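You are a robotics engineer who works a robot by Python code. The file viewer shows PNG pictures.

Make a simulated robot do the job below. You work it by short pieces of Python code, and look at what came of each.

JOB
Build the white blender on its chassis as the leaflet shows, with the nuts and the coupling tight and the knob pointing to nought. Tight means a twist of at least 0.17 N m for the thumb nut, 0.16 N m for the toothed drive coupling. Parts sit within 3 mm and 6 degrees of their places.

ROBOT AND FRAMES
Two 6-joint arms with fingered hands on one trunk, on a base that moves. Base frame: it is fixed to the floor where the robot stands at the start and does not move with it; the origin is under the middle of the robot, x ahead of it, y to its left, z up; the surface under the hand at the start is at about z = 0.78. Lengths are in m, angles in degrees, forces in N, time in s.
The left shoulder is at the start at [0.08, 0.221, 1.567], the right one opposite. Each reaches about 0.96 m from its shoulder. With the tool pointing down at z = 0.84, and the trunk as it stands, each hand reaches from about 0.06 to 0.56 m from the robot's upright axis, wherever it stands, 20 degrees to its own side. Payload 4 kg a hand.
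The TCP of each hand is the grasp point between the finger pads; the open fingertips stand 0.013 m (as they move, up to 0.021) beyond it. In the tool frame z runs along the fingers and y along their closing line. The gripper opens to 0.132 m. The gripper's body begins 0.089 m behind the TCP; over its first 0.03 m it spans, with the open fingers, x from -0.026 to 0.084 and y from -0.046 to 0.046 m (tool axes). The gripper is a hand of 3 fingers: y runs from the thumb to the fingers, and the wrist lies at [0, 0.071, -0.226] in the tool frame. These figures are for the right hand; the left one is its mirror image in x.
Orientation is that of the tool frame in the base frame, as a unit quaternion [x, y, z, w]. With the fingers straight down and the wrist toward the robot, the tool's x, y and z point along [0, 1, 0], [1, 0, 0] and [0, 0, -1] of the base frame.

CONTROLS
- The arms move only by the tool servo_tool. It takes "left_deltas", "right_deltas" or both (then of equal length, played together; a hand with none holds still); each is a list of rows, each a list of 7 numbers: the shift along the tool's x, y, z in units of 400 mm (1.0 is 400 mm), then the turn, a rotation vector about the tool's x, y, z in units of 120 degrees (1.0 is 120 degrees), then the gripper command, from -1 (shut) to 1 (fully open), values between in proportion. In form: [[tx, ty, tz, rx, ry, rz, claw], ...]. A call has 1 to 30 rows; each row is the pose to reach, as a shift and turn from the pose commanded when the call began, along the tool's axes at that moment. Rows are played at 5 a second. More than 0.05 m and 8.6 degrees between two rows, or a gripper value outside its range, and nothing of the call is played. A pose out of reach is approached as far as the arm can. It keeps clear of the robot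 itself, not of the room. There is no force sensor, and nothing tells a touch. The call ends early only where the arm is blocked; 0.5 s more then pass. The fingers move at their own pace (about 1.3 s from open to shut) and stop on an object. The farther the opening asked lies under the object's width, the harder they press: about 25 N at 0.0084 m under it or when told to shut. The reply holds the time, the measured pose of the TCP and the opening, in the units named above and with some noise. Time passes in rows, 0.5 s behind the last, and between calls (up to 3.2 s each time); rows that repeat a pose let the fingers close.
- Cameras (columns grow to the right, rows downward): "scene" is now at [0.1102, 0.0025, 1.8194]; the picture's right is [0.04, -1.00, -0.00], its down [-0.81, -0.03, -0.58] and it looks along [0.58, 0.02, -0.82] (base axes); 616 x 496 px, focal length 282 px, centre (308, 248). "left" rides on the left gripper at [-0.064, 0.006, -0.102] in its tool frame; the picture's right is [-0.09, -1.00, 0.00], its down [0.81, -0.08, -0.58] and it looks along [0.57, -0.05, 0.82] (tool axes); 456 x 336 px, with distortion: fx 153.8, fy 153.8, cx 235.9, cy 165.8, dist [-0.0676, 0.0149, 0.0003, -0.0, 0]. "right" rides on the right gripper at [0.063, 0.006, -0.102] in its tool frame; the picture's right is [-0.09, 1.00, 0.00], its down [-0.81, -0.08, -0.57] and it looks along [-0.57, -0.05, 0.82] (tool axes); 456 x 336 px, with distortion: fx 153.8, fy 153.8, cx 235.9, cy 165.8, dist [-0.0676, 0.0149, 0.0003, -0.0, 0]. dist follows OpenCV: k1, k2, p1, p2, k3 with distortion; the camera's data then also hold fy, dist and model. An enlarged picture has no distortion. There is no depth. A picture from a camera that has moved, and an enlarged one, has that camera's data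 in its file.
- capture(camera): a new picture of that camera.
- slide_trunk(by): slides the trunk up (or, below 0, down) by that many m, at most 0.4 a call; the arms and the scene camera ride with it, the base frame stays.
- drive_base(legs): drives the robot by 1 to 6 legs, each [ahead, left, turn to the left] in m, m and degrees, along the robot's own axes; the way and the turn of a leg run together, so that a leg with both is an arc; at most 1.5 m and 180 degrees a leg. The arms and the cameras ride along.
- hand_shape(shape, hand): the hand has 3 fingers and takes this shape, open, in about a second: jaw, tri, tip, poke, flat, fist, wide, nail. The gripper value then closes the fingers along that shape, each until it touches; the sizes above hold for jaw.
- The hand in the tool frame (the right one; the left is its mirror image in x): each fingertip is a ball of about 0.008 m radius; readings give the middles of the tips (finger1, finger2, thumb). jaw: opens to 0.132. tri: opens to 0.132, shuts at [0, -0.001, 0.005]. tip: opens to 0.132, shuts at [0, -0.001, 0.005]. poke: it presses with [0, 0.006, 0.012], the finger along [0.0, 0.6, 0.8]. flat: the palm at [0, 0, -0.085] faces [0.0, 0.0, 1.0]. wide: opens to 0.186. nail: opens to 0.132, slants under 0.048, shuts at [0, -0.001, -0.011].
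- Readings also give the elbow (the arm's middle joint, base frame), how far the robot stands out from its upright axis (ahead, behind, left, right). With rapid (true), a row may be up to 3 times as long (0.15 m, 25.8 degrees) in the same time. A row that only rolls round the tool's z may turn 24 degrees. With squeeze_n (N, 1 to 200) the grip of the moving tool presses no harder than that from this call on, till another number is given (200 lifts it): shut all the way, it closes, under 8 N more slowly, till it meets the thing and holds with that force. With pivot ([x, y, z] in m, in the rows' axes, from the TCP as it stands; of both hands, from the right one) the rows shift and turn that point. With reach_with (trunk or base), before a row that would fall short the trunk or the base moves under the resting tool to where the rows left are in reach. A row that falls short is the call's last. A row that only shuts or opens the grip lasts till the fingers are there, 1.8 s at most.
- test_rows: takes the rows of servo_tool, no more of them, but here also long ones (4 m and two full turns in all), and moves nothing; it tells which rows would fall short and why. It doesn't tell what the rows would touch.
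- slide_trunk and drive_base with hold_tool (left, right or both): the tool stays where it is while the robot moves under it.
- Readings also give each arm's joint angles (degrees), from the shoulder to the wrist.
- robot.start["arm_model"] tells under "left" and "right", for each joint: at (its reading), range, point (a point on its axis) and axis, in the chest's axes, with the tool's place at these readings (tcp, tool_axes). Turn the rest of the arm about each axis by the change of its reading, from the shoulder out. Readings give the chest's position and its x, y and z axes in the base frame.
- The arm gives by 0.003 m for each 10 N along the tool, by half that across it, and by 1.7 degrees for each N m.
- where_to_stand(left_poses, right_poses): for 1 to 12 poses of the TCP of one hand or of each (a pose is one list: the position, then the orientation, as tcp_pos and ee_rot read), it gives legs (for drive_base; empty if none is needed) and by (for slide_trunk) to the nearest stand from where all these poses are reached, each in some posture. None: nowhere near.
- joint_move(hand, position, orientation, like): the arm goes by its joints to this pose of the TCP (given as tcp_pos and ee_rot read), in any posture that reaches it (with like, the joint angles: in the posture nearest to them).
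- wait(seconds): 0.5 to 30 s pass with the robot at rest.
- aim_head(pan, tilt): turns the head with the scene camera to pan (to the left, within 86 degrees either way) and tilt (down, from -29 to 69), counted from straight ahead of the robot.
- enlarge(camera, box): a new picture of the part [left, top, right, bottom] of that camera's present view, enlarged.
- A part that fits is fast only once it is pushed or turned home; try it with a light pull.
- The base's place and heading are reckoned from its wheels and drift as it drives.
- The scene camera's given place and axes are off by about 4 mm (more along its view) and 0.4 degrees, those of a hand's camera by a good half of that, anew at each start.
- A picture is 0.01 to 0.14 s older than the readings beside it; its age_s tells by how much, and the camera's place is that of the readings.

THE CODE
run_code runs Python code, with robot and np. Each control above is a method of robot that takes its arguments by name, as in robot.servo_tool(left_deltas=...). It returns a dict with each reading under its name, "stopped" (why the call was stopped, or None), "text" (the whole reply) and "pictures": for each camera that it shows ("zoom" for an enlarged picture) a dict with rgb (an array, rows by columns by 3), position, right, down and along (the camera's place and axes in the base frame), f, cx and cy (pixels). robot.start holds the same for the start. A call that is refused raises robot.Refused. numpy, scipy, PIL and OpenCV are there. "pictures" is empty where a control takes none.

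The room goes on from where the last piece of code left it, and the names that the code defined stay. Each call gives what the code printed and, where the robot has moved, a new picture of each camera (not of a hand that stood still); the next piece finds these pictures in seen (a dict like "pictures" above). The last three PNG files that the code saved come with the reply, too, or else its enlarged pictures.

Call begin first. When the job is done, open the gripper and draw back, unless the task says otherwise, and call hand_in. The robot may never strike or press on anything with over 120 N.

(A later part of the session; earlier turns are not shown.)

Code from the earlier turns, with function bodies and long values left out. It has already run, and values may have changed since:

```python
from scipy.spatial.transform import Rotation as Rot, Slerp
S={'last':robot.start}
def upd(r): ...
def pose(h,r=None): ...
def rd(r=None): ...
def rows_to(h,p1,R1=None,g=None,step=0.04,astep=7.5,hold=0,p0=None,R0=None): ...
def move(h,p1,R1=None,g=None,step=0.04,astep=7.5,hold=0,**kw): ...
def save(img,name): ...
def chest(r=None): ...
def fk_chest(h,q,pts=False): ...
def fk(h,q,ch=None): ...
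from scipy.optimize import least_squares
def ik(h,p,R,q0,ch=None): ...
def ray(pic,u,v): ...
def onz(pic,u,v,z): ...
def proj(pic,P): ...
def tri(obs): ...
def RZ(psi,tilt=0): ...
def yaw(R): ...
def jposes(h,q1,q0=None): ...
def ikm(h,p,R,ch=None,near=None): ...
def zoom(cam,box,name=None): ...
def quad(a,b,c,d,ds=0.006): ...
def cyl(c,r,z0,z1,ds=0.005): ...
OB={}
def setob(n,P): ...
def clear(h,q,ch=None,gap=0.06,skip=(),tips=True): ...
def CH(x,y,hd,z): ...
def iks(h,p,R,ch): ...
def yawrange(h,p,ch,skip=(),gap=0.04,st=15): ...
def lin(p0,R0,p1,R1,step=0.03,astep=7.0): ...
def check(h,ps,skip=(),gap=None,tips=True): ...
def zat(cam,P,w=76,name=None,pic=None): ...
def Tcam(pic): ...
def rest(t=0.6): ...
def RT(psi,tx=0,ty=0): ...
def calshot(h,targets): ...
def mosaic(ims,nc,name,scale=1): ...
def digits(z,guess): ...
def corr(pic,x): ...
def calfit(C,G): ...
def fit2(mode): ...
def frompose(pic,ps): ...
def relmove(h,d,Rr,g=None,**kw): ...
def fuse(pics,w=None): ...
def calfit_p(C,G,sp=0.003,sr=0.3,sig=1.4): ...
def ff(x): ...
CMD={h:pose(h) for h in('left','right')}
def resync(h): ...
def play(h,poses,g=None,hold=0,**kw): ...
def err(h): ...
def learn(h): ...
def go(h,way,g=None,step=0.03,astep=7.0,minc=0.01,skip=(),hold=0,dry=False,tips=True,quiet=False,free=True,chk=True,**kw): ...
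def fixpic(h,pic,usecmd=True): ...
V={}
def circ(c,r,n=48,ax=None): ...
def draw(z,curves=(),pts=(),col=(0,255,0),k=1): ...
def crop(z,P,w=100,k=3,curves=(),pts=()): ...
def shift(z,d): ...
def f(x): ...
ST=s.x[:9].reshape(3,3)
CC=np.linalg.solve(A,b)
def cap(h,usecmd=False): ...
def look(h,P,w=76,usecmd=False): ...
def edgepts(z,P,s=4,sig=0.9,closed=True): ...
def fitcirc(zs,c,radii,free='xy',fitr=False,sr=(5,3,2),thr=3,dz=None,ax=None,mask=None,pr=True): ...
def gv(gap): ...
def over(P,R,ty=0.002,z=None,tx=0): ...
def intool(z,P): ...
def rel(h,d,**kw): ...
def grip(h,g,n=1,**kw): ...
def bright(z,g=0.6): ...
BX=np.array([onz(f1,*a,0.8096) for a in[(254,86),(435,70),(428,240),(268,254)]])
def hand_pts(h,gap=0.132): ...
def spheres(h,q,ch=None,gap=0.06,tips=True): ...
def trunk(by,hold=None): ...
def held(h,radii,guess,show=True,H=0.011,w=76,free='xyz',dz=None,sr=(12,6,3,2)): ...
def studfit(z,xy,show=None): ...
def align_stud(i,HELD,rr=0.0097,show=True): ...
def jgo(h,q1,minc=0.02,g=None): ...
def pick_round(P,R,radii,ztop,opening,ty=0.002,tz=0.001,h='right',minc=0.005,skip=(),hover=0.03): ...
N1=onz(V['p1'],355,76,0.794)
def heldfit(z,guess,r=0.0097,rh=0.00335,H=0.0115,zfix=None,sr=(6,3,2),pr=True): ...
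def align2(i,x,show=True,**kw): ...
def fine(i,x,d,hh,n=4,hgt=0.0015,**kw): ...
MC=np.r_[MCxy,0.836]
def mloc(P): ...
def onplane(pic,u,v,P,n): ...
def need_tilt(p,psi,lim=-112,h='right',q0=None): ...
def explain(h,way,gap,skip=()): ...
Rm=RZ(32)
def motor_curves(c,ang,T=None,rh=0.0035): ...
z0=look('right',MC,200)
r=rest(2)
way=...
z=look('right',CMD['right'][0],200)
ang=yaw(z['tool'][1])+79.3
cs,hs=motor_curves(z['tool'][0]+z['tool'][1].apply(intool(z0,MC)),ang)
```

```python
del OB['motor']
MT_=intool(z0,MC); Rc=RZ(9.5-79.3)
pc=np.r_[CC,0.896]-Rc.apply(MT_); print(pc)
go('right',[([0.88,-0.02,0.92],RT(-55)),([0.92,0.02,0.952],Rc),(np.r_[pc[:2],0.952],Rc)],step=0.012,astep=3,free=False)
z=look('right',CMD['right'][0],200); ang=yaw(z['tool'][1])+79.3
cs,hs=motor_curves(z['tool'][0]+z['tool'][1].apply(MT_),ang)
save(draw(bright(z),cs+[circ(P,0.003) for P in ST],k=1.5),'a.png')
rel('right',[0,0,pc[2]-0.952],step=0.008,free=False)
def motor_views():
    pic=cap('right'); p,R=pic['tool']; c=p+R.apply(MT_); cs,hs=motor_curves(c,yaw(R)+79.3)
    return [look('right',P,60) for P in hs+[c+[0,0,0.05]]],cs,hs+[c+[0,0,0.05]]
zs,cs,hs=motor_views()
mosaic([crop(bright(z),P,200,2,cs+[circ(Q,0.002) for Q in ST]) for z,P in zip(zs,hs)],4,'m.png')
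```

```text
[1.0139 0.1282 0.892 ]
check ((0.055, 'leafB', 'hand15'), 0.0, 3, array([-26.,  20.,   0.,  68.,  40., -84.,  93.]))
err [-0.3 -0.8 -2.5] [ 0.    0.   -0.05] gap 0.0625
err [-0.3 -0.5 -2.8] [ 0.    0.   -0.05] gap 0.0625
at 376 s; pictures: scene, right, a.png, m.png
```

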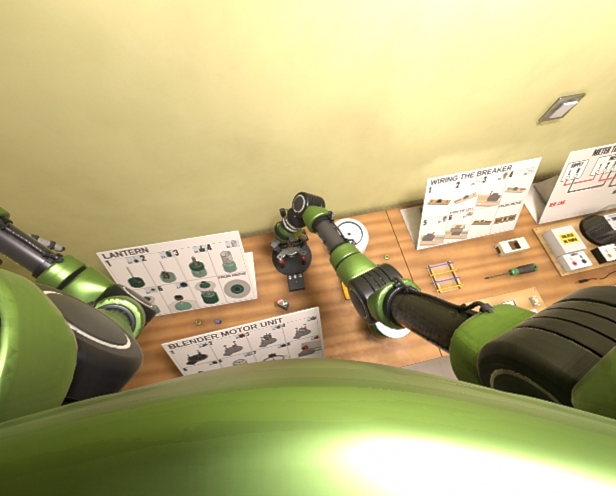

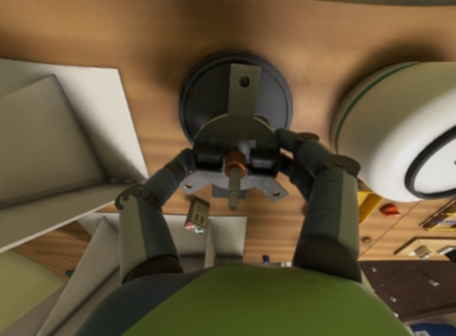

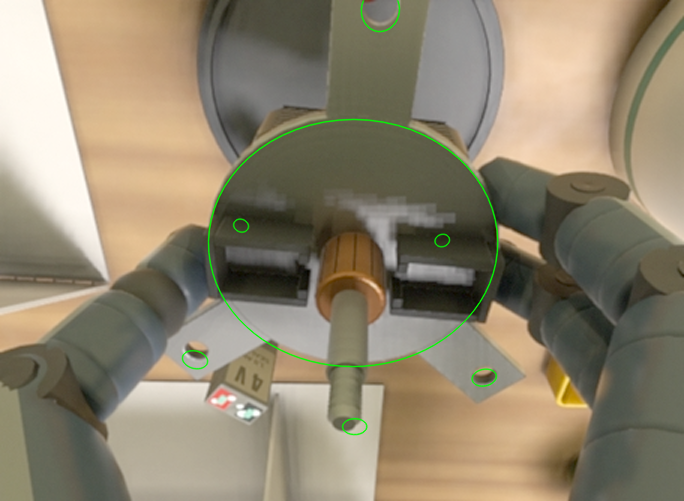

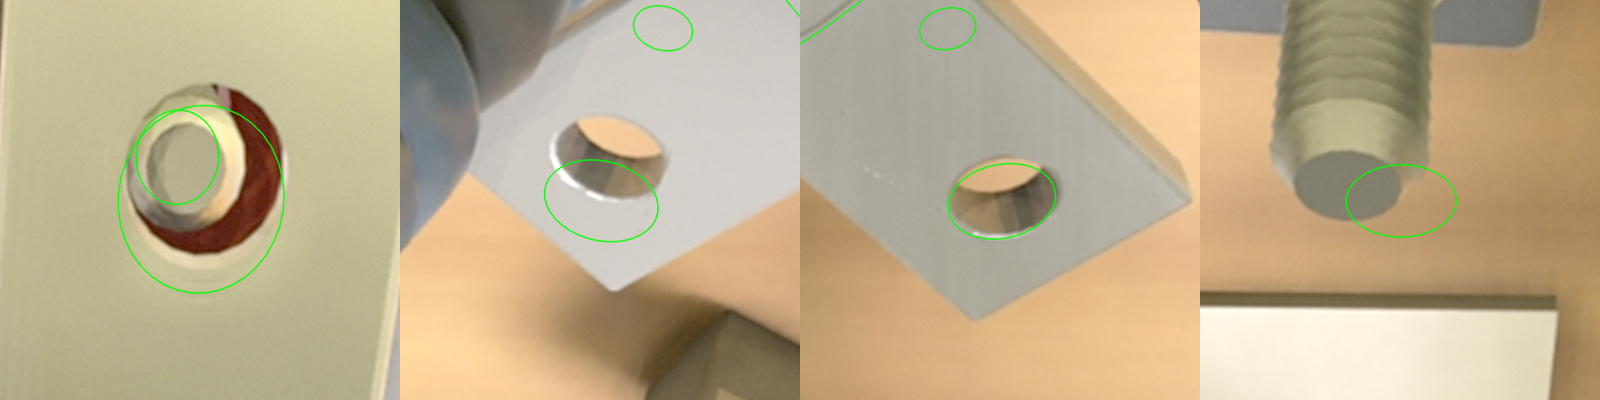

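```python
ML=np.array([[0.0553*np.cos(a),0.0553*np.sin(a),0] for a in np.radians([0,131,-131])]+[[0,0,0.05]])
def mfit(zs,uv,c0,T0):
    def f(x): return np.concatenate([proj(z,c0+x[:3]+(Rot.from_rotvec(x[3:])*T0).apply(L))[0]-u for z,L,u in zip(zs,ML,uv)])
    o=least_squares(f,np.zeros(6),x_scale=[.001]*3+[.02]*3); print('res',o.fun.round(1)); return c0+o.x[:3],Rot.from_rotvec(o.x[3:])*T0
def mrefine(zs,c0,T0,sr=(6,3)):
    rad=[0.0035]*3+[0.0019]
    for s in sr:
        E=[edgepts(bright(z),circ(c0+T0.apply(L),r,48,T0),s) for z,L,r in zip(zs,ML,rad)]
        def f(x):
            T=Rot.from_rotvec(x[3:6])*T0
            return np.concatenate([((proj(z,circ(c0+x[:3]+T.apply(L),r,48,T))-e)*n).sum(1)*np.clip(g/3-0.7,0,1) for z,L,r,(e,n,g) in zip(zs,ML,rad,E)])
        o=least_squares(f,np.zeros(6),x_scale=[.001]*3+[.02]*3,loss='cauchy',f_scale=1.0); c0=c0+o.x[:3]; T0=Rot.from_rotvec(o.x[3:])*T0
    return c0,T0
def mreport(zs,c,T,show=True):
    H=c+T.apply(ML[:3]); S3=ST[[2,1,0]]
    print('centre',c,'axis tilt deg',np.degrees(T.apply([0,0,1])[:2]).round(2),'yaw',T.as_euler('zyx',degrees=True)[0].round(2)); print('hole - stud tip (mm)\n',((H-S3)*1000).round(2))
    if show: mosaic([crop(bright(z),c+T.apply(L),200,2,[circ(c+T.apply(L),r,48,T)]+[circ(Q,0.002) for Q in ST]) for z,L,r in zip(zs,ML,[0.0035]*3+[0.0019])],4,'m.png',0.8)
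uv=[proj(z,P)[0]+np.array(o)/2 for z,P,o in zip(zs,hs,[(4,-23),(8,-42),(4,-4),(-54,-14)])]
p,R=zs[0]['tool']; c,T=mfit(zs,uv,p+R.apply(MT_),Rot.from_euler('z',9.5,degrees=True)); mreport(zs,c,T,False)
c,T=mrefine(zs,c,T,(4,3)); mreport(zs,c,T)
MIN=(R.inv().apply(c-p),R.inv()*T); print(MIN[0]*1000)
```

```text
res [ 0.  -0.2  0.3  0.1 -0.4  0.1 -0.   0. ]
centre [1.015  0.1266 0.8928] axis tilt deg [-1.4   2.01] yaw 9.39
hole - stud tip (mm)
 [[ 1.02 -0.18 17.37]
 [ 1.24  0.09 14.56]
 [ 0.76  0.02 17.53]]
centre [1.0149 0.1266 0.8926] axis tilt deg [-1.44  2.02] yaw 9.37
hole - stud tip (mm)
 [[ 0.94 -0.25 17.24]
 [ 1.17  0.05 14.36]
 [ 0.67 -0.02 17.35]]
[ 0.3853  1.5778 -3.3697]
at 376 s; pictures: m.png
```

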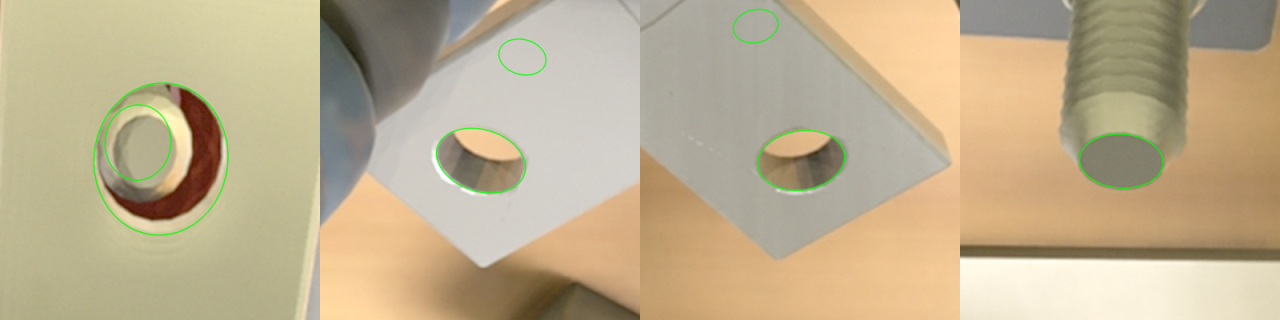

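```python
Tg=Rot.from_euler('z',9.5,degrees=True)
def mmove(c,T,cg,Tg=Tg,gain=1.0,step=0.003):
    D=Rot.from_rotvec((Tg*T.inv()).as_rotvec()*gain); p0,R0=CMD['right']; dc=(cg-c)*np.array([gain,gain,1])
    go('right',[(c+dc+D.apply(p0-c),D*R0)],step=step,astep=1,chk=False,free=False)
def mmeasure(show=True):
    global MIN
    p,R=cap('right')['tool']; c=p+R.apply(MIN[0]); T=R*MIN[1]
    zs=[look('right',c+T.apply(L),60) for L in ML]; c,T=mrefine(zs,c,T,(12,6,3)); mreport(zs,c,T,show)
    MIN=(R.inv().apply(c-p),R.inv()*T); print('in tool',MIN[0]*1000); return zs,c,T
mmove(c,T,np.r_[CC+[-0.0001,-0.0003],0.8835])
zs,c,T=mmeasure()
```

```text
err [ 2.2  0.4 -2.5] [-0.08  0.07 -0.02] gap 0.0625
centre [1.0151 0.1273 0.884 ] axis tilt deg [-0.22  0.35] yaw 9.48
hole - stud tip (mm)
 [[1.14 0.51 7.65]
 [1.29 0.72 7.61]
 [0.95 0.61 7.91]]
in tool [ 0.3689  1.63   -3.1978]
at 378 s; pictures: scene, right, m.png
```

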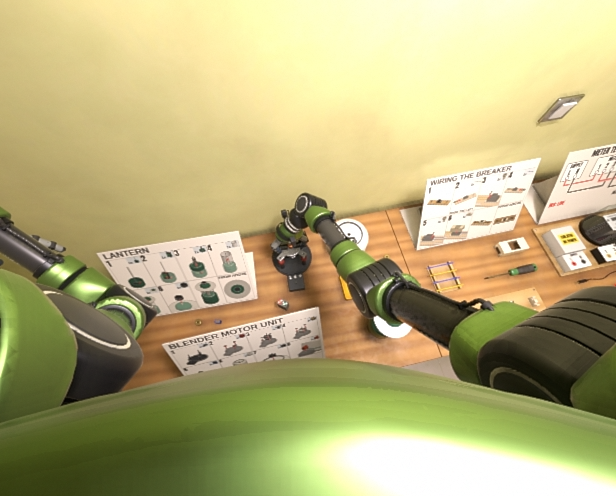

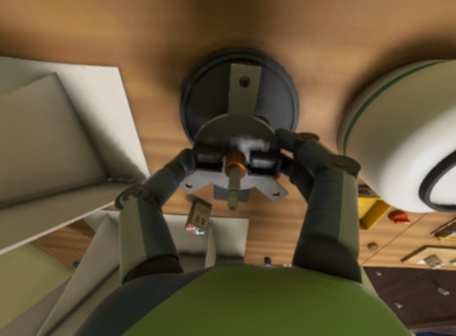

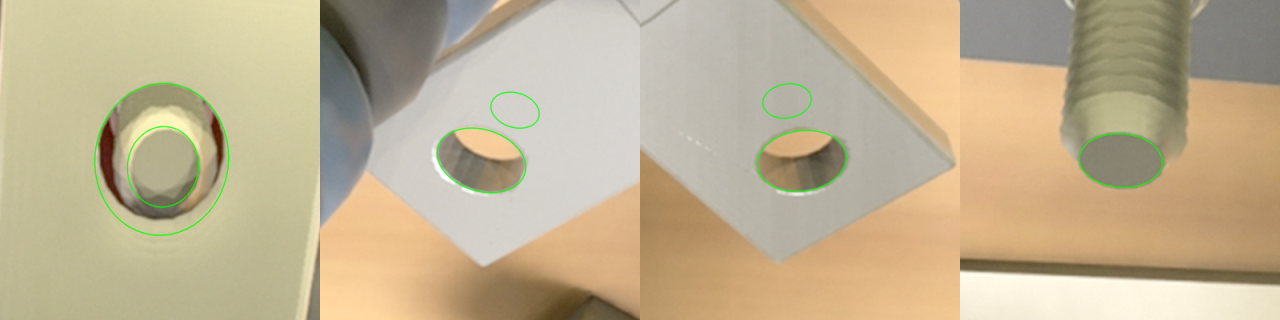

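```python
rel('right',[-0.0007,-0.0006,-0.002],step=0.001,free=False)
zs,c,T=mmeasure()
```

```text
err [-1.2 -0.2 -1.1] [-0.08  0.07 -0.02] gap 0.0625
centre [1.0123 0.1263 0.8832] axis tilt deg [-0.11  0.48] yaw 9.41
hole - stud tip (mm)
 [[-1.63 -0.57  6.8 ]
 [-1.45 -0.24  6.88]
 [-1.88 -0.37  7.35]]
in tool [ 0.4054  1.6692 -3.2169]
at 380 s; pictures: scene, m.png
```

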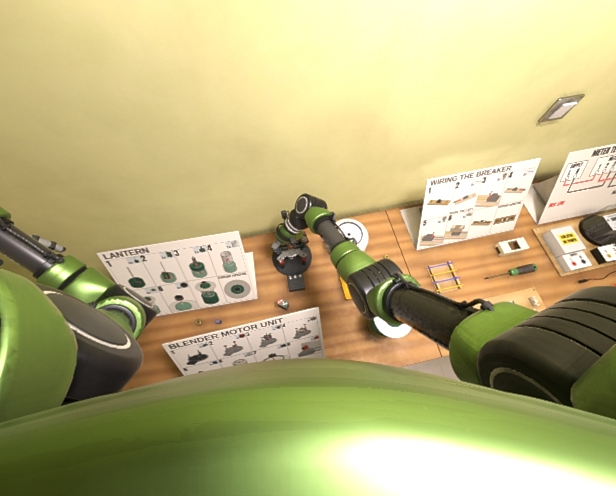

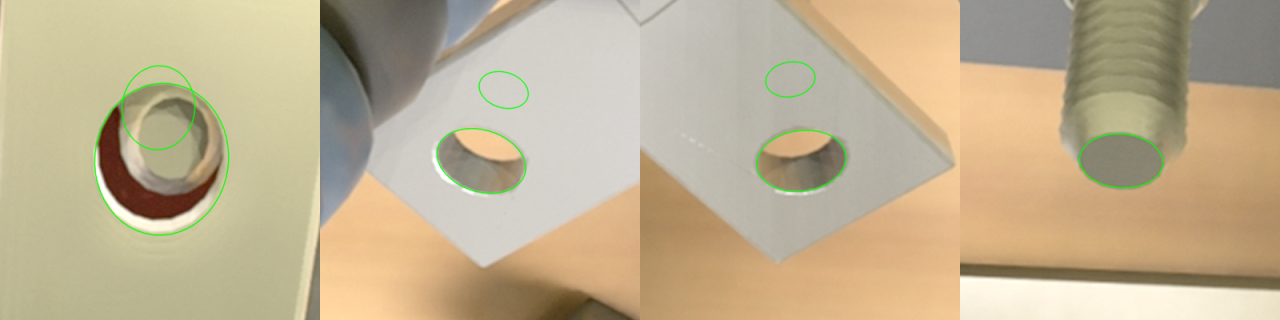

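```python
R=CMD['right'][1]
rel('right',R.apply([0.0003,0.0005,0.0])+[0,0,-0.001],step=0.001,free=False)
rel('right',[0,0,-0.006],step=0.001,free=False)
zs,c,T=mmeasure()
```

```text
err [-0.4 -0.2 -0.9] [-0.08  0.07 -0.02] gap 0.0625
err [ 0.2 -0.3 -1.8] [-0.08  0.07 -0.02] gap 0.0623
centre [1.0138 0.1262 0.8752] axis tilt deg [-0.21  0.55] yaw 9.47
hole - stud tip (mm)
 [[-0.18 -0.53 -1.19]
 [-0.02 -0.3  -1.31]
 [-0.38 -0.41 -0.72]]
in tool [ 0.4132  1.6701 -3.1332]
at 384 s; pictures: scene, right, m.png
```

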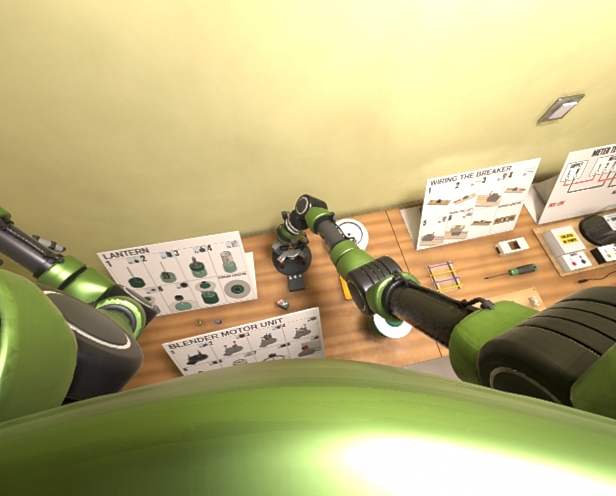

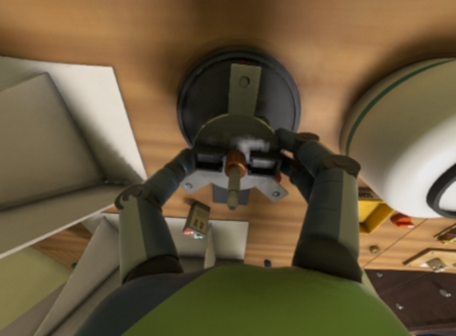

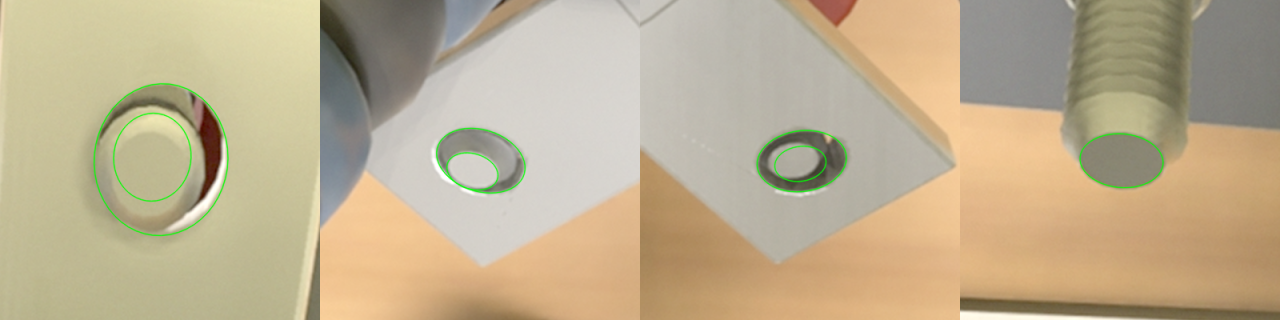

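```python
rel('right',R.apply([0,-0.0002,0])+[0,0,-0.014],step=0.002,free=False)
rel('right',[0,0,-0.0055],step=0.001,free=False)
zs,c,T=mmeasure()
```

```text
err [1.1 0.3 0.7] [ 0.35  0.26 -0.13] gap 0.0626
err [ 0.7 -0.3  1. ] [ 0.28  0.02 -0.14] gap 0.0626
centre [1.0128 0.1256 0.859 ] axis tilt deg [-0.97 -0.16] yaw 9.74
hole - stud tip (mm)
 [[ -1.17  -0.91 -16.56]
 [ -1.12  -1.13 -17.64]
 [ -1.09  -1.18 -17.89]]
in tool [-0.3891  1.6236 -2.871 ]
at 388 s; pictures: scene, right, m.png
```

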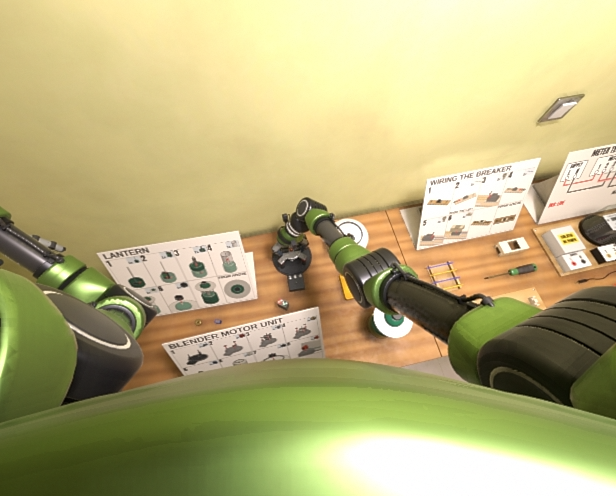

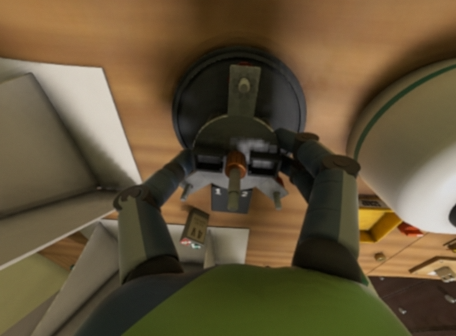

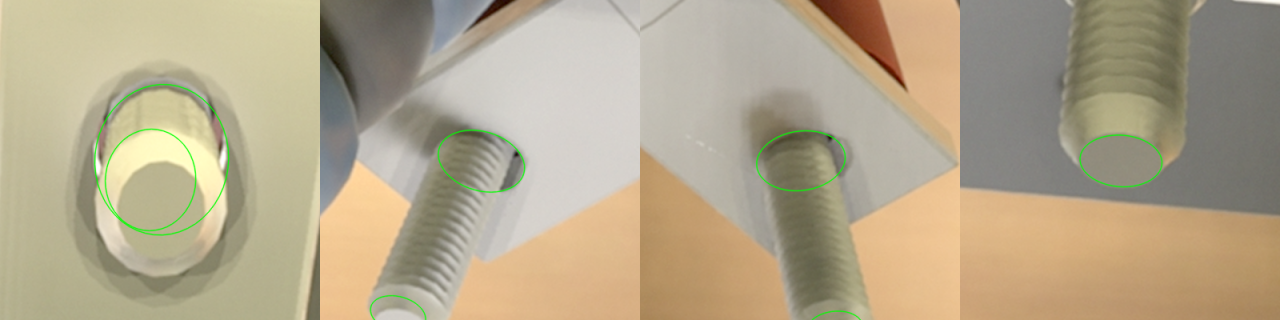

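```python
grip('right',gv(0.086),3)
rel('right',[0,0,0.04],step=0.008,free=False)
rel('right',[0,0,0.06],step=0.02)
go('right',[([0.985,0.125,0.96],RT(-80))])
V['k']=[look('right',np.r_[P[:2],0.866]) for P in ST]+[look('right',np.r_[CC,0.87],130)]
mosaic([draw(bright(z),[circ(P,0.002) for P in ST]+[circ(np.r_[CC,0.859],0.0352),circ(np.r_[CC,0.909],0.002)]) for z in V['k']],2,'m.png')
```

```text
gap 0.0848 [[0.0116, 0.0495, 0.0048], [-0.0107, 0.051, 0.0047], [0.0, -0.0526, 0.0039]] 
err [ 0.3 -0.1 -1.4] [-0.08  0.07 -0.02] gap 0.0848
err [-1.3 -1.4 -1. ] [-0.08  0.07 -0.02] gap 0.0849
check ((0.065, 'leafL', 'hand6'), 0.0, 6, array([-28.,  13.,   0.,  79.,  39., -80., 105.]))
err [ 1.   0.  -2.1] [-0.12  0.1  -0.24] gap 0.0849
at 395 s; pictures: scene, right, m.png
```

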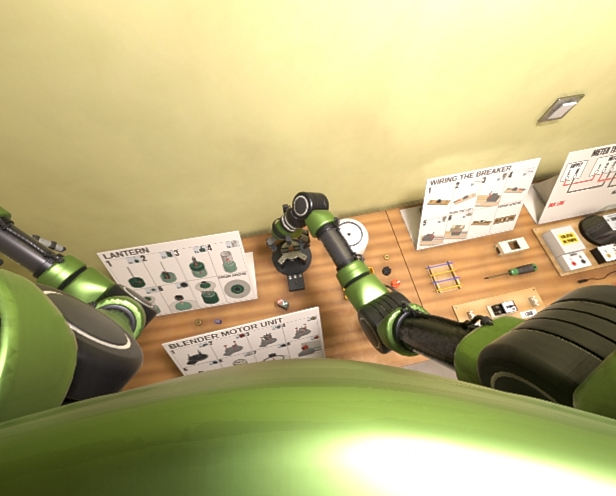

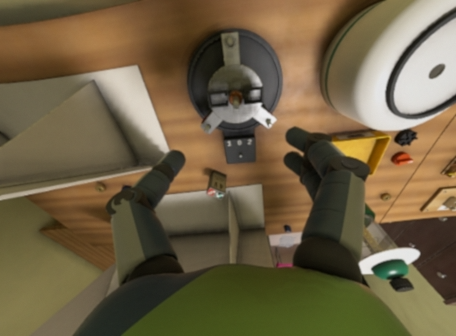

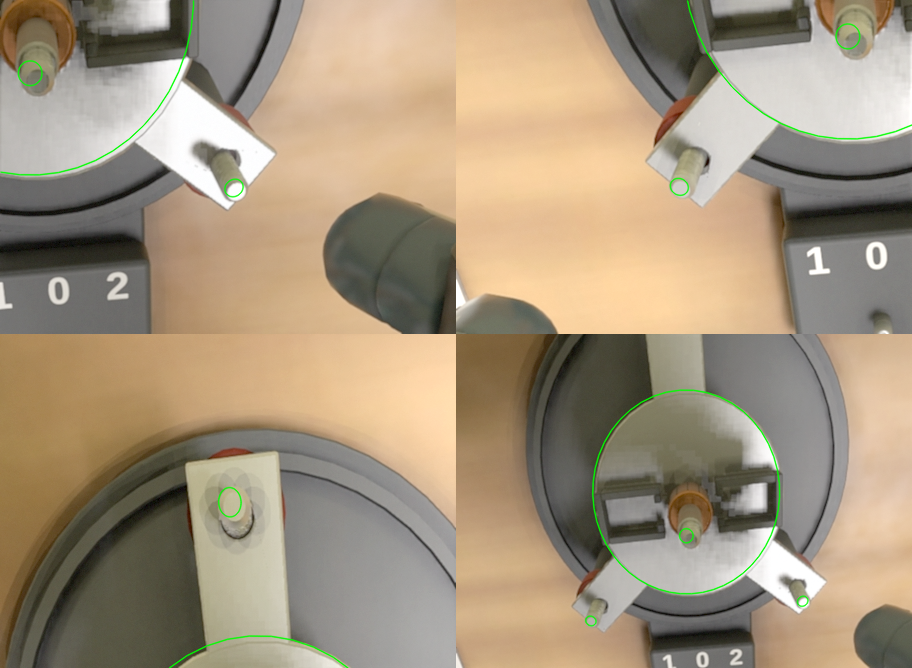

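```python
Tm=Rot.from_euler('z',9.5,degrees=True); C0=np.r_[CC,0.859]
def boxpts(c,T,x0,x1,y0,y1,z0,z1,ds=0.002):
    g=np.stack(np.meshgrid(*[np.linspace(a,b,int(abs(b-a)/ds)+2) for a,b in((x0,x1),(y0,y1),(z0,z1))]),-1).reshape(-1,3); return c+T.apply(g)
setob('chassis',np.vstack([cyl(CC,0.08,0.78,0.795),quad(*BX)]+[cyl(c,0.01,0.79,0.855) for c in ST]))
setob('holders',np.vstack([boxpts(C0,Tm,-0.009,0.009,0.012*s,0.0355*s,0,0.012) for s in(1,-1)]))
setob('shaft',np.vstack([cyl(CC,0.008,0.859,0.875,0.002),cyl(CC,0.004,0.875,0.91,0.002)]))
c_,A=chest()
for bz in(1.55,1.52):
  for i in range(3):
    out=[]; q=None
    for psi in list(range(-170,-19,10))+list(range(60,181,10)):
        ch=(np.r_[c_[:2],bz],A); R=RZ(psi); p=over(ST[i],R,0.003,z=0.873)
        if q is None or psi==60: q,e=iks('right',p,R,ch)
        else: q,e=ik('right',p,R,q,ch)
        if e<0.5: cl=clear('right',q,ch,0.028,skip=('chassis',)); out.append('%d:%d%s'%(psi,cl[0]*1000,cl[1][0]+cl[1][-1]))
        else: q=None
    print(bz,i,' '.join(out))
```

```text
1.55 0 -170:-3hs -160:-7hs -140:-5hs -130:-8st -120:-13st -110:-9st -100:0st -90:9st -80:16hs -70:16hs -60:13hs -50:9hs -40:5hs -30:1hs -20:-3hs 60:-5hs 70:-9st 80:-10st 90:-4st 100:4st 110:8hs 120:12hs 130:15hs 140:18hs 150:14hs 160:10hs 170:6hs 180:2hs
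1.55 1 -170:-3hs -160:1hs -150:6hs -130:14hs -120:18hs -110:15hs -100:12hs -90:8hs -80:3st -70:-4st -60:-11st -50:-9st -40:-5hs -30:-10st -20:-10st 70:8hs 80:12hs 90:16hs 100:16hs 110:9st 120:0st 130:-9st 140:-13st 150:-8st 160:-5hs 170:-7hs 180:-7hs
1.55 2 -170:-1st -160:-7st -140:-1st -130:7st -120:12hs -110:13wl -100:7wl -90:4wl -80:3wl -70:3wl 130:14hs 140:11hs 150:5st 160:-2st 170:-7st 180:-6st
1.52 0 -170:-3hs -160:-7hs -140:-5hs -130:-8st -120:-13st -110:-9st -100:0st -90:9st -80:16hs -70:16hs -60:13hs -50:9hs -40:5hs -30:1hs -20:-3hs 70:-9st 80:-10st 90:-4st 100:4st 110:8hs 120:12hs 130:15hs 140:18hs 150:14hs 160:10hs 170:6hs 180:2hs
1.52 1 -170:-3hs -160:1hs -150:6hs -130:14hs -120:18hs -110:15hs -100:12hs -90:8hs -80:3st -70:-4st -60:-11st -50:-9st -40:-5hs -30:-10st -20:-10st 60:4hs 70:8hs 80:12hs 90:16hs 100:16hs 110:9st 120:0st 130:-9st 140:-13st 150:-8st 160:-5hs 170:-7hs 180:-7hs
1.52 2 -170:-1st -160:-7st -140:-1st -130:7st -120:12hs -110:13wl -100:7wl -90:4wl -80:3wl -70:3wl -60:5wl -50:-3wl 110:22hs 120:18hs 130:14hs 140:11hs 150:5st 160:-2st 170:-7st 180:-6st
at 395 s; pictures: none, as the robot has not moved
```

```python
za,zb_=V['a'][2],V['b'][2]
print('table back edge',onz(za,0,111,0.782),onz(za,455,123,0.782),onz(zb_,0,105,0.782),onz(zb_,455,268,0.782))
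pl=robot.capture(camera='left')['pictures']['left']; zl=zoom('left',[200,70,340,173]); save(bright(zl)['rgb'],'a.png')
trunk(-0.045,'right')
go('right',[([1.0,0.0,0.96],RT(-90)),([1.01,-0.22,0.93],RT(-105)),(over(N1,RZ(-110),z=0.86),RZ(-110))],g=gv(0.04))
V['n1a']=look('right',N1); save(bright(V['n1a'])['rgb'],'m.png')
```

```text
table back edge [1.1545 0.0684 0.782 ] [1.1173 0.238  0.782 ] [1.151  0.0815 0.782 ] [1.119  0.2441 0.782 ]
left clear after (0.091, 'leafB', 'fore')
None [0.5119, 0.062, 1.5331]
check ((0.005, 'cover', 'hand6'), 0.0, 5, array([ 21.,   8.,   0.,  75.,  40., -85.,  85.]))
Traceback (most recent call last):
  File "code96", line 6, in <module>
    go('right',[([1.0,0.0,0.96],RT(-90)),([1.01,-0.22,0.93],RT(-105)),(over(N1,RZ(-110),z=0.86),RZ(-110))],g=gv(0.04))
    ~~^^^^^^^^^^^^^^^^^^^^^^^^^^^^^^^^^^^^^^^^^^^^^^^^^^^^^^^^^^^^^^^^^^^^^^^^^^^^^^^^^^^^^^^^^^^^^^^^^^^^^^^^^^^^^^^^
  File "code33", line 45, in go
    if c[0][0]<minc or c[1]>1: raise Exception('path not clear')
                               ^^^^^^^^^^^^^^^^^^^^^^^^^^^^^^^^^
Exception: path not clear
at 397 s; pictures: scene, left, a.png
```

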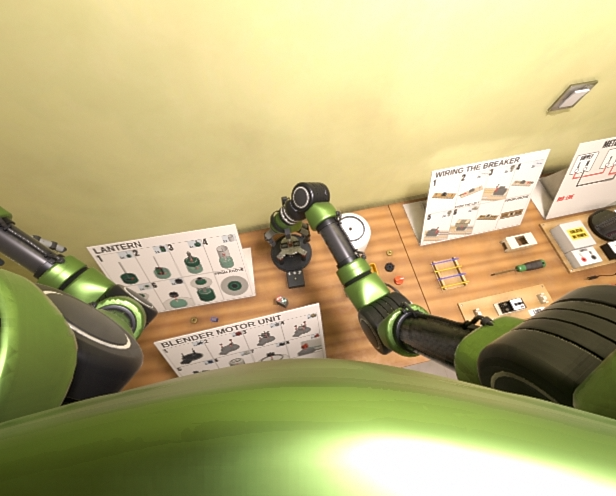

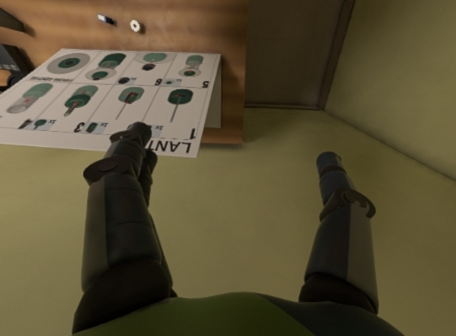

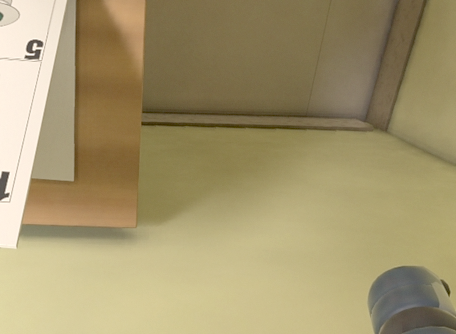

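```python
nb=np.array([np.cos(np.radians(12)),np.sin(np.radians(12)),0])
pts=dict(floor1=onz(zl,143,113,0),floor2=onz(zl,365,120,0),corner=onz(zl,136,228,0.782),edge2=onz(zl,25,225,0.782),e3=np.array([1.1545,0.0684,0.782]),e4=np.array([1.1173,0.238,0.782]))
for k,v in pts.items(): print(k,v,round(v@nb,4))
go('right',[([1.0,0.0,0.99],RT(-90)),([1.05,-0.07,0.99],RT(-90))],g=gv(0.11))
V['cvA']=look('right',[1.063,-0.085,0.87],200)
go('right',[([1.01,-0.15,0.99],RT(-105))])
V['cvB']=look('right',[1.063,-0.085,0.87],200)
mosaic([V['cvA']['rgb'],V['cvB']['rgb']],2,'m.png',1.5)
```

```text
floor1 [1.0042 0.7841 0.    ] 1.1453
floor2 [0.8888 1.3279 0.    ] 1.1455
corner [0.9995 0.7774 0.782 ] 1.1393
edge2 [1.0277 0.6527 0.782 ] 1.141
e3 [1.1545 0.0684 0.782 ] 1.1435
e4 [1.1173 0.238  0.782 ] 1.1424
check ((0.055, 'shaft', 'hand0'), 0.0, 4, array([ -2.,  12.,   0.,  91.,  41., -99., 100.]))
err [-1.3 -2.9  1. ] [ 0.   -0.11  0.11] gap 0.1116
check ((0.085, 'wall', 'hand16'), 0.0, 4, array([  8.,   4.,   0., 101.,  40., -98., 105.]))
err [ 1.8  1.4 -1.2] [0.24 0.08 0.07] gap 0.1116
at 402 s; pictures: scene, right, m.png
```

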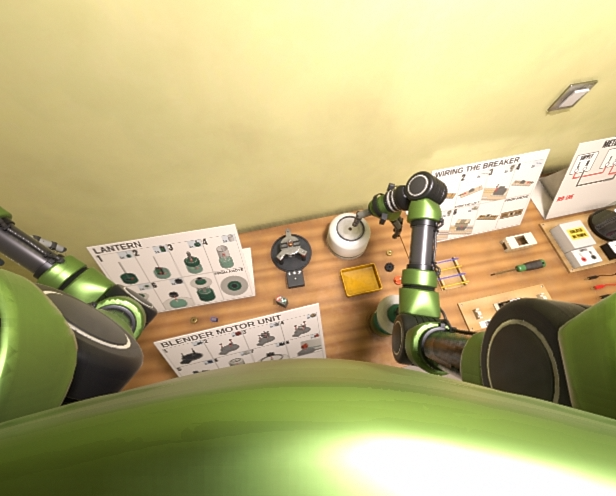

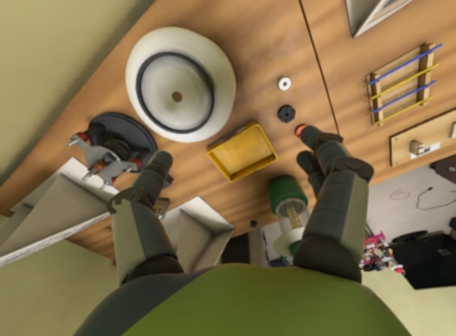

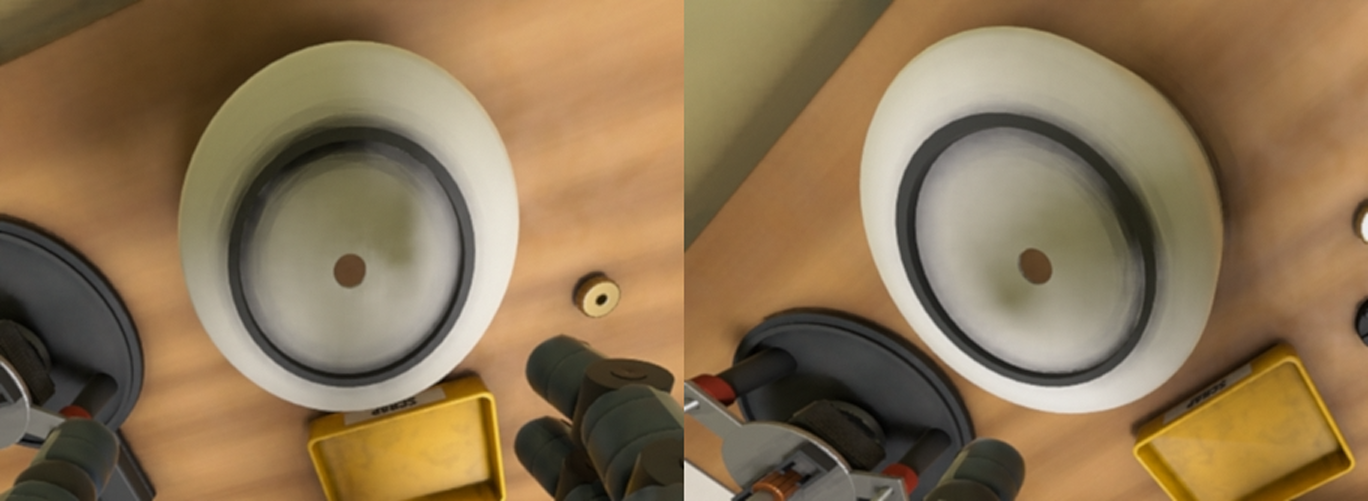

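```python
tb=np.array([-nb[1],nb[0],0]); w0=nb*1.155
setob('wall',quad(w0-tb*1.1+[0,0,0.78],w0+tb*0.7+[0,0,0.78],w0+tb*0.7+[0,0,1.7],w0-tb*1.1+[0,0,1.7],0.012))
X,e=tri([(V['cvA'],350/1.5,271/1.5),(V['cvB'],352/1.5,266/1.5)]); print(X,e)
CV,rr=fitcirc([V['cvA'],V['cvB']],X,[0.006],free='xyz',fitr=True)
c2,r2=fitcirc([V['cvA'],V['cvB']],CV+[0,0,0.003],[0.047,0.042],free='xyz',fitr=True,sr=(6,3,2))
mosaic([draw(z,[circ(c2,r2[0]),circ(CV,rr[0]),circ(np.r_[CV[:2],0.782],0.078),circ(np.r_[CV[:2],0.865],0.074)],k=1.5) for z in(V['cvA'],V['cvB'])],2,'a.png')
```

```text
[ 1.0634 -0.0886  0.884 ] [0.3, 0.3]
c [ 1.0636 -0.0882  0.8844] r [6.66] medres 0.25 n 144
c [ 1.0616 -0.0884  0.8849] r [47.3387 43.888 ] medres 0.54 n 196
at 402 s; pictures: a.png
```

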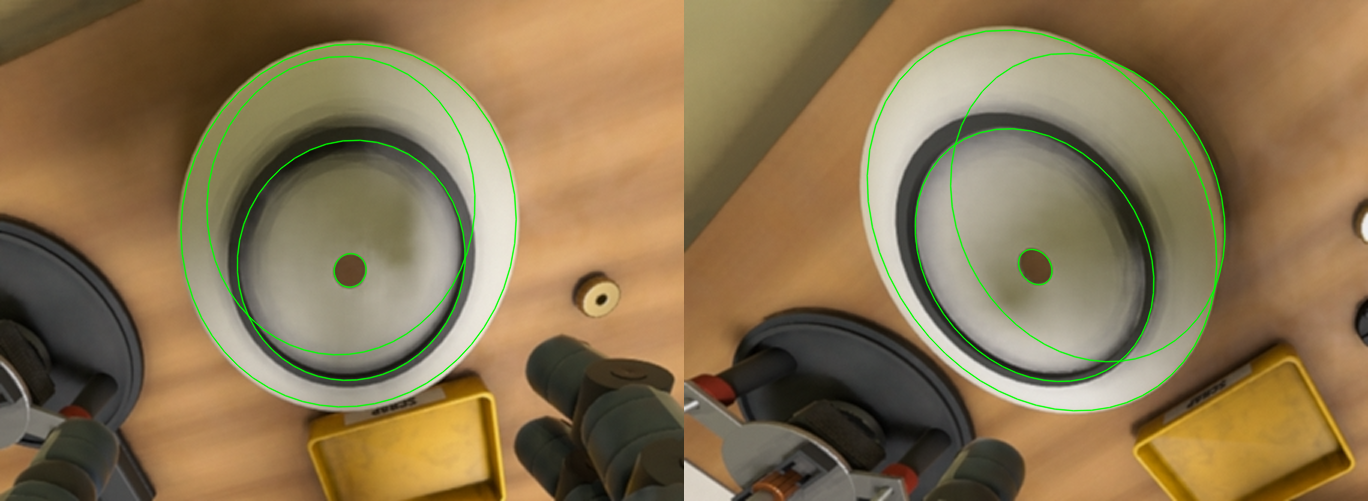

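```python
setob('cover',np.vstack([cyl(CV,0.079,0.78,0.86),cyl(CV,0.073,0.86,0.875),cyl(CV,0.062,0.875,0.885),cyl(CV,0.05,0.885,0.891)]))
R=RZ(-115)
go('right',[([1.01,-0.22,0.93],RT(-110)),(over(N1,R,z=0.85,tx=0.025),R)],g=gv(0.04))
V['n1a']=look('right',N1)
go('right',[(over(N1,R,z=0.84,tx=-0.02),R)])
V['n1b']=look('right',N1)
mosaic([bright(V[k])['rgb'] for k in('n1a','n1b')],2,'m.png',1.5)
```

```text
check ((0.008, 'cover', 'hand3'), 0.0, 4, array([ 20.,   3.,   0.,  79.,  40., -81.,  89.]))
Traceback (most recent call last):
  File "code99", line 4, in <module>
    go('right',[([1.01,-0.22,0.93],RT(-110)),(over(N1,R,z=0.85,tx=0.025),R)],g=gv(0.04))
    ~~^^^^^^^^^^^^^^^^^^^^^^^^^^^^^^^^^^^^^^^^^^^^^^^^^^^^^^^^^^^^^^^^^^^^^^^^^^^^^^^^^^
  File "code33", line 45, in go
    if c[0][0]<minc or c[1]>1: raise Exception('path not clear')
                               ^^^^^^^^^^^^^^^^^^^^^^^^^^^^^^^^^
Exception: path not clear
at 402 s; pictures: none, as the robot has not moved
```

```python
grip('right',gv(0.04),1)
go('right',[([1.01,-0.22,0.93],RT(-110)),(over(N1,R,z=0.85,tx=0.025),R)])
V['n1a']=look('right',N1)
go('right',[(over(N1,R,z=0.84,tx=-0.02),R)])
V['n1b']=look('right',N1)
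mosaic([bright(V[k])['rgb'] for k in('n1a','n1b')],2,'m.png',1.5)
```

```text
gap 0.0408 [[0.0118, 0.0284, 0.0057], [-0.0118, 0.0279, 0.0051], [-0.0004, -0.0291, 0.0041]] 
check ((0.027, 'cover', 'hand6'), 0.0, 4, array([ 20.,   3.,   0.,  79.,  40., -81.,  89.]))
err [ 0.2  1.6 -1.6] [-0.14 -0.09  0.18] gap 0.0408
check ((0.025, 'cover', 'hand6'), 0.0, 6, array([ 21.,  12.,   0.,  67.,  41., -79.,  86.]))
err [ 0.9  1.7 -0.3] [-0.02 -0.11  0.18] gap 0.0408
at 408 s; pictures: scene, right, m.png
```

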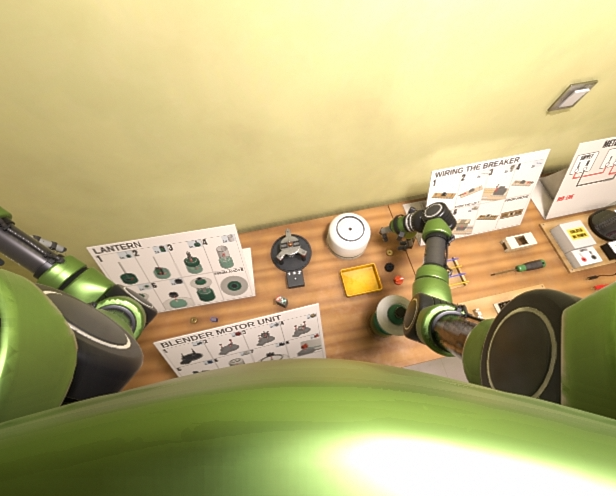

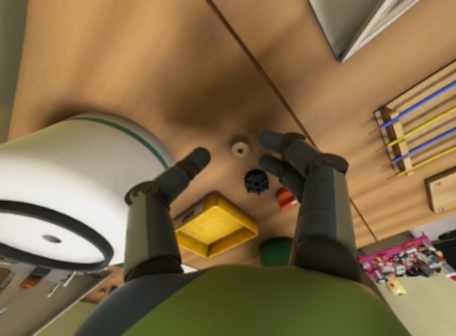

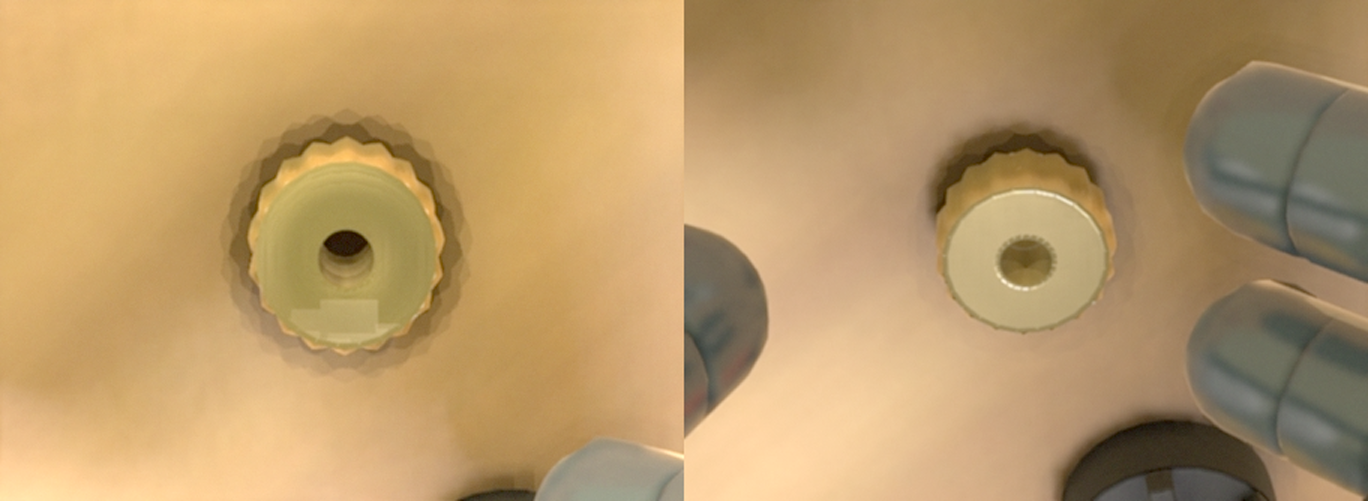

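```python
a,b=V['n1a'],V['n1b']
X,e=tri([(a,346/1.5,257/1.5),(b,(1026-684)/1.5,263/1.5)]); print(X,e)
N1,rn=fitcirc([bright(a),bright(b)],X,[0.0108,0.0034],free='xyz',fitr=True,sr=(5,3,2))
mosaic([crop(bright(z),N1,180,3,[circ(N1,rn[0]),circ(N1,rn[1]),circ(np.r_[N1[:2],0.783],0.012)]) for z in(a,b)],2,'m.png')
```

```text
[ 1.0121 -0.246   0.7977] [0.3, 0.3]
c [ 1.0127 -0.2458  0.7985] r [10.2427  3.3848] medres 0.37 n 184
at 408 s; pictures: m.png
```

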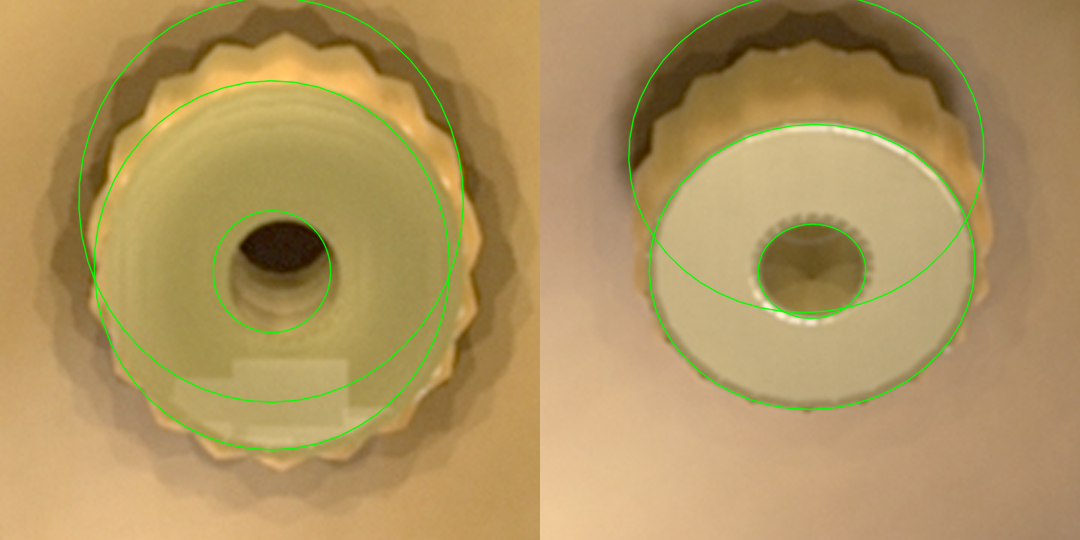

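```python
ims=[]
for z,uv in((a,(346/1.5,257/1.5)),(b,((1026-684)/1.5,263/1.5))):
    c,rn=fitcirc([bright(z)],onz(z,*uv,0.793),[0.0106,0.0034],fitr=True,sr=(5,3,2))
    ims.append(crop(bright(z),c,180,2,[circ(c,rn[0]),circ(c,rn[1]),circ(np.r_[c[:2],0.783],0.012)]))
mosaic(ims,2,'a.png'); N1=c
def pick_round(P,R,radii,ztop,opening,ty=0.003,tx=0.001,tz=0.001,h='right',minc=0.005,skip=(),hover=0.03):
    go(h,[(over(P,R,ty,z=P[2]+hover+0.015,tx=tx),R),(over(P,R,ty,z=P[2]+hover,tx=tx),R)],g=gv(opening),step=0.02,minc=minc,skip=skip)
    z=look(h,P); c,_=fitcirc([bright(z)],np.r_[P[:2],ztop],radii,sr=(12,6,3,2)); t=intool(z,c); print(t*1000)
    go(h,[(CMD[h][0]+R.apply(t-[tx,ty,tz+0.009]),R)],step=0.008,minc=minc,skip=skip)
    z=look(h,c); c,_=fitcirc([bright(z)],c,radii,sr=(8,4,2)); t=intool(z,c); print(t*1000)
    save(draw(bright(z),[circ(c,r) for r in radii]),'m.png')
    return R.apply(t-[tx,ty,tz])
d=pick_round(N1,R,[0.0106,0.0034],0.793,0.038,tz=0.0012); print(d)
```

```text
c [ 1.0108 -0.2456  0.793 ] r [10.8256  3.3249] medres 0.19 n 121
c [ 1.0101 -0.2445  0.793 ] r [10.2206  3.4757] medres 0.48 n 142
check ((0.018, 'cover', 'hand6'), 0.0, 4, array([ 20.,   8.,   0.,  68.,  41., -77.,  85.]))
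err [0.  1.1 0.5] [-0.14 -0.09  0.18] gap 0.0394
c [ 1.0104 -0.2451  0.793 ] r [10.6  3.4] medres 0.65 n 98
[ 2.1634  4.7322 29.8836]
check ((0.02, 'cover', 'hand6'), 0.0, 2, array([ 20.,  10.,   0.,  62.,  42., -74.,  82.]))
err [ 0.1 -0.7  1.5] [-0.14 -0.09  0.18] gap 0.0394
c [ 1.0095 -0.2445  0.793 ] r [10.6  3.4] medres 0.64 n 100
[-0.8405  1.9622 10.4544]
[-0.0012  0.0017 -0.0093]
at 411 s; pictures: scene, right, a.png, m.png
```

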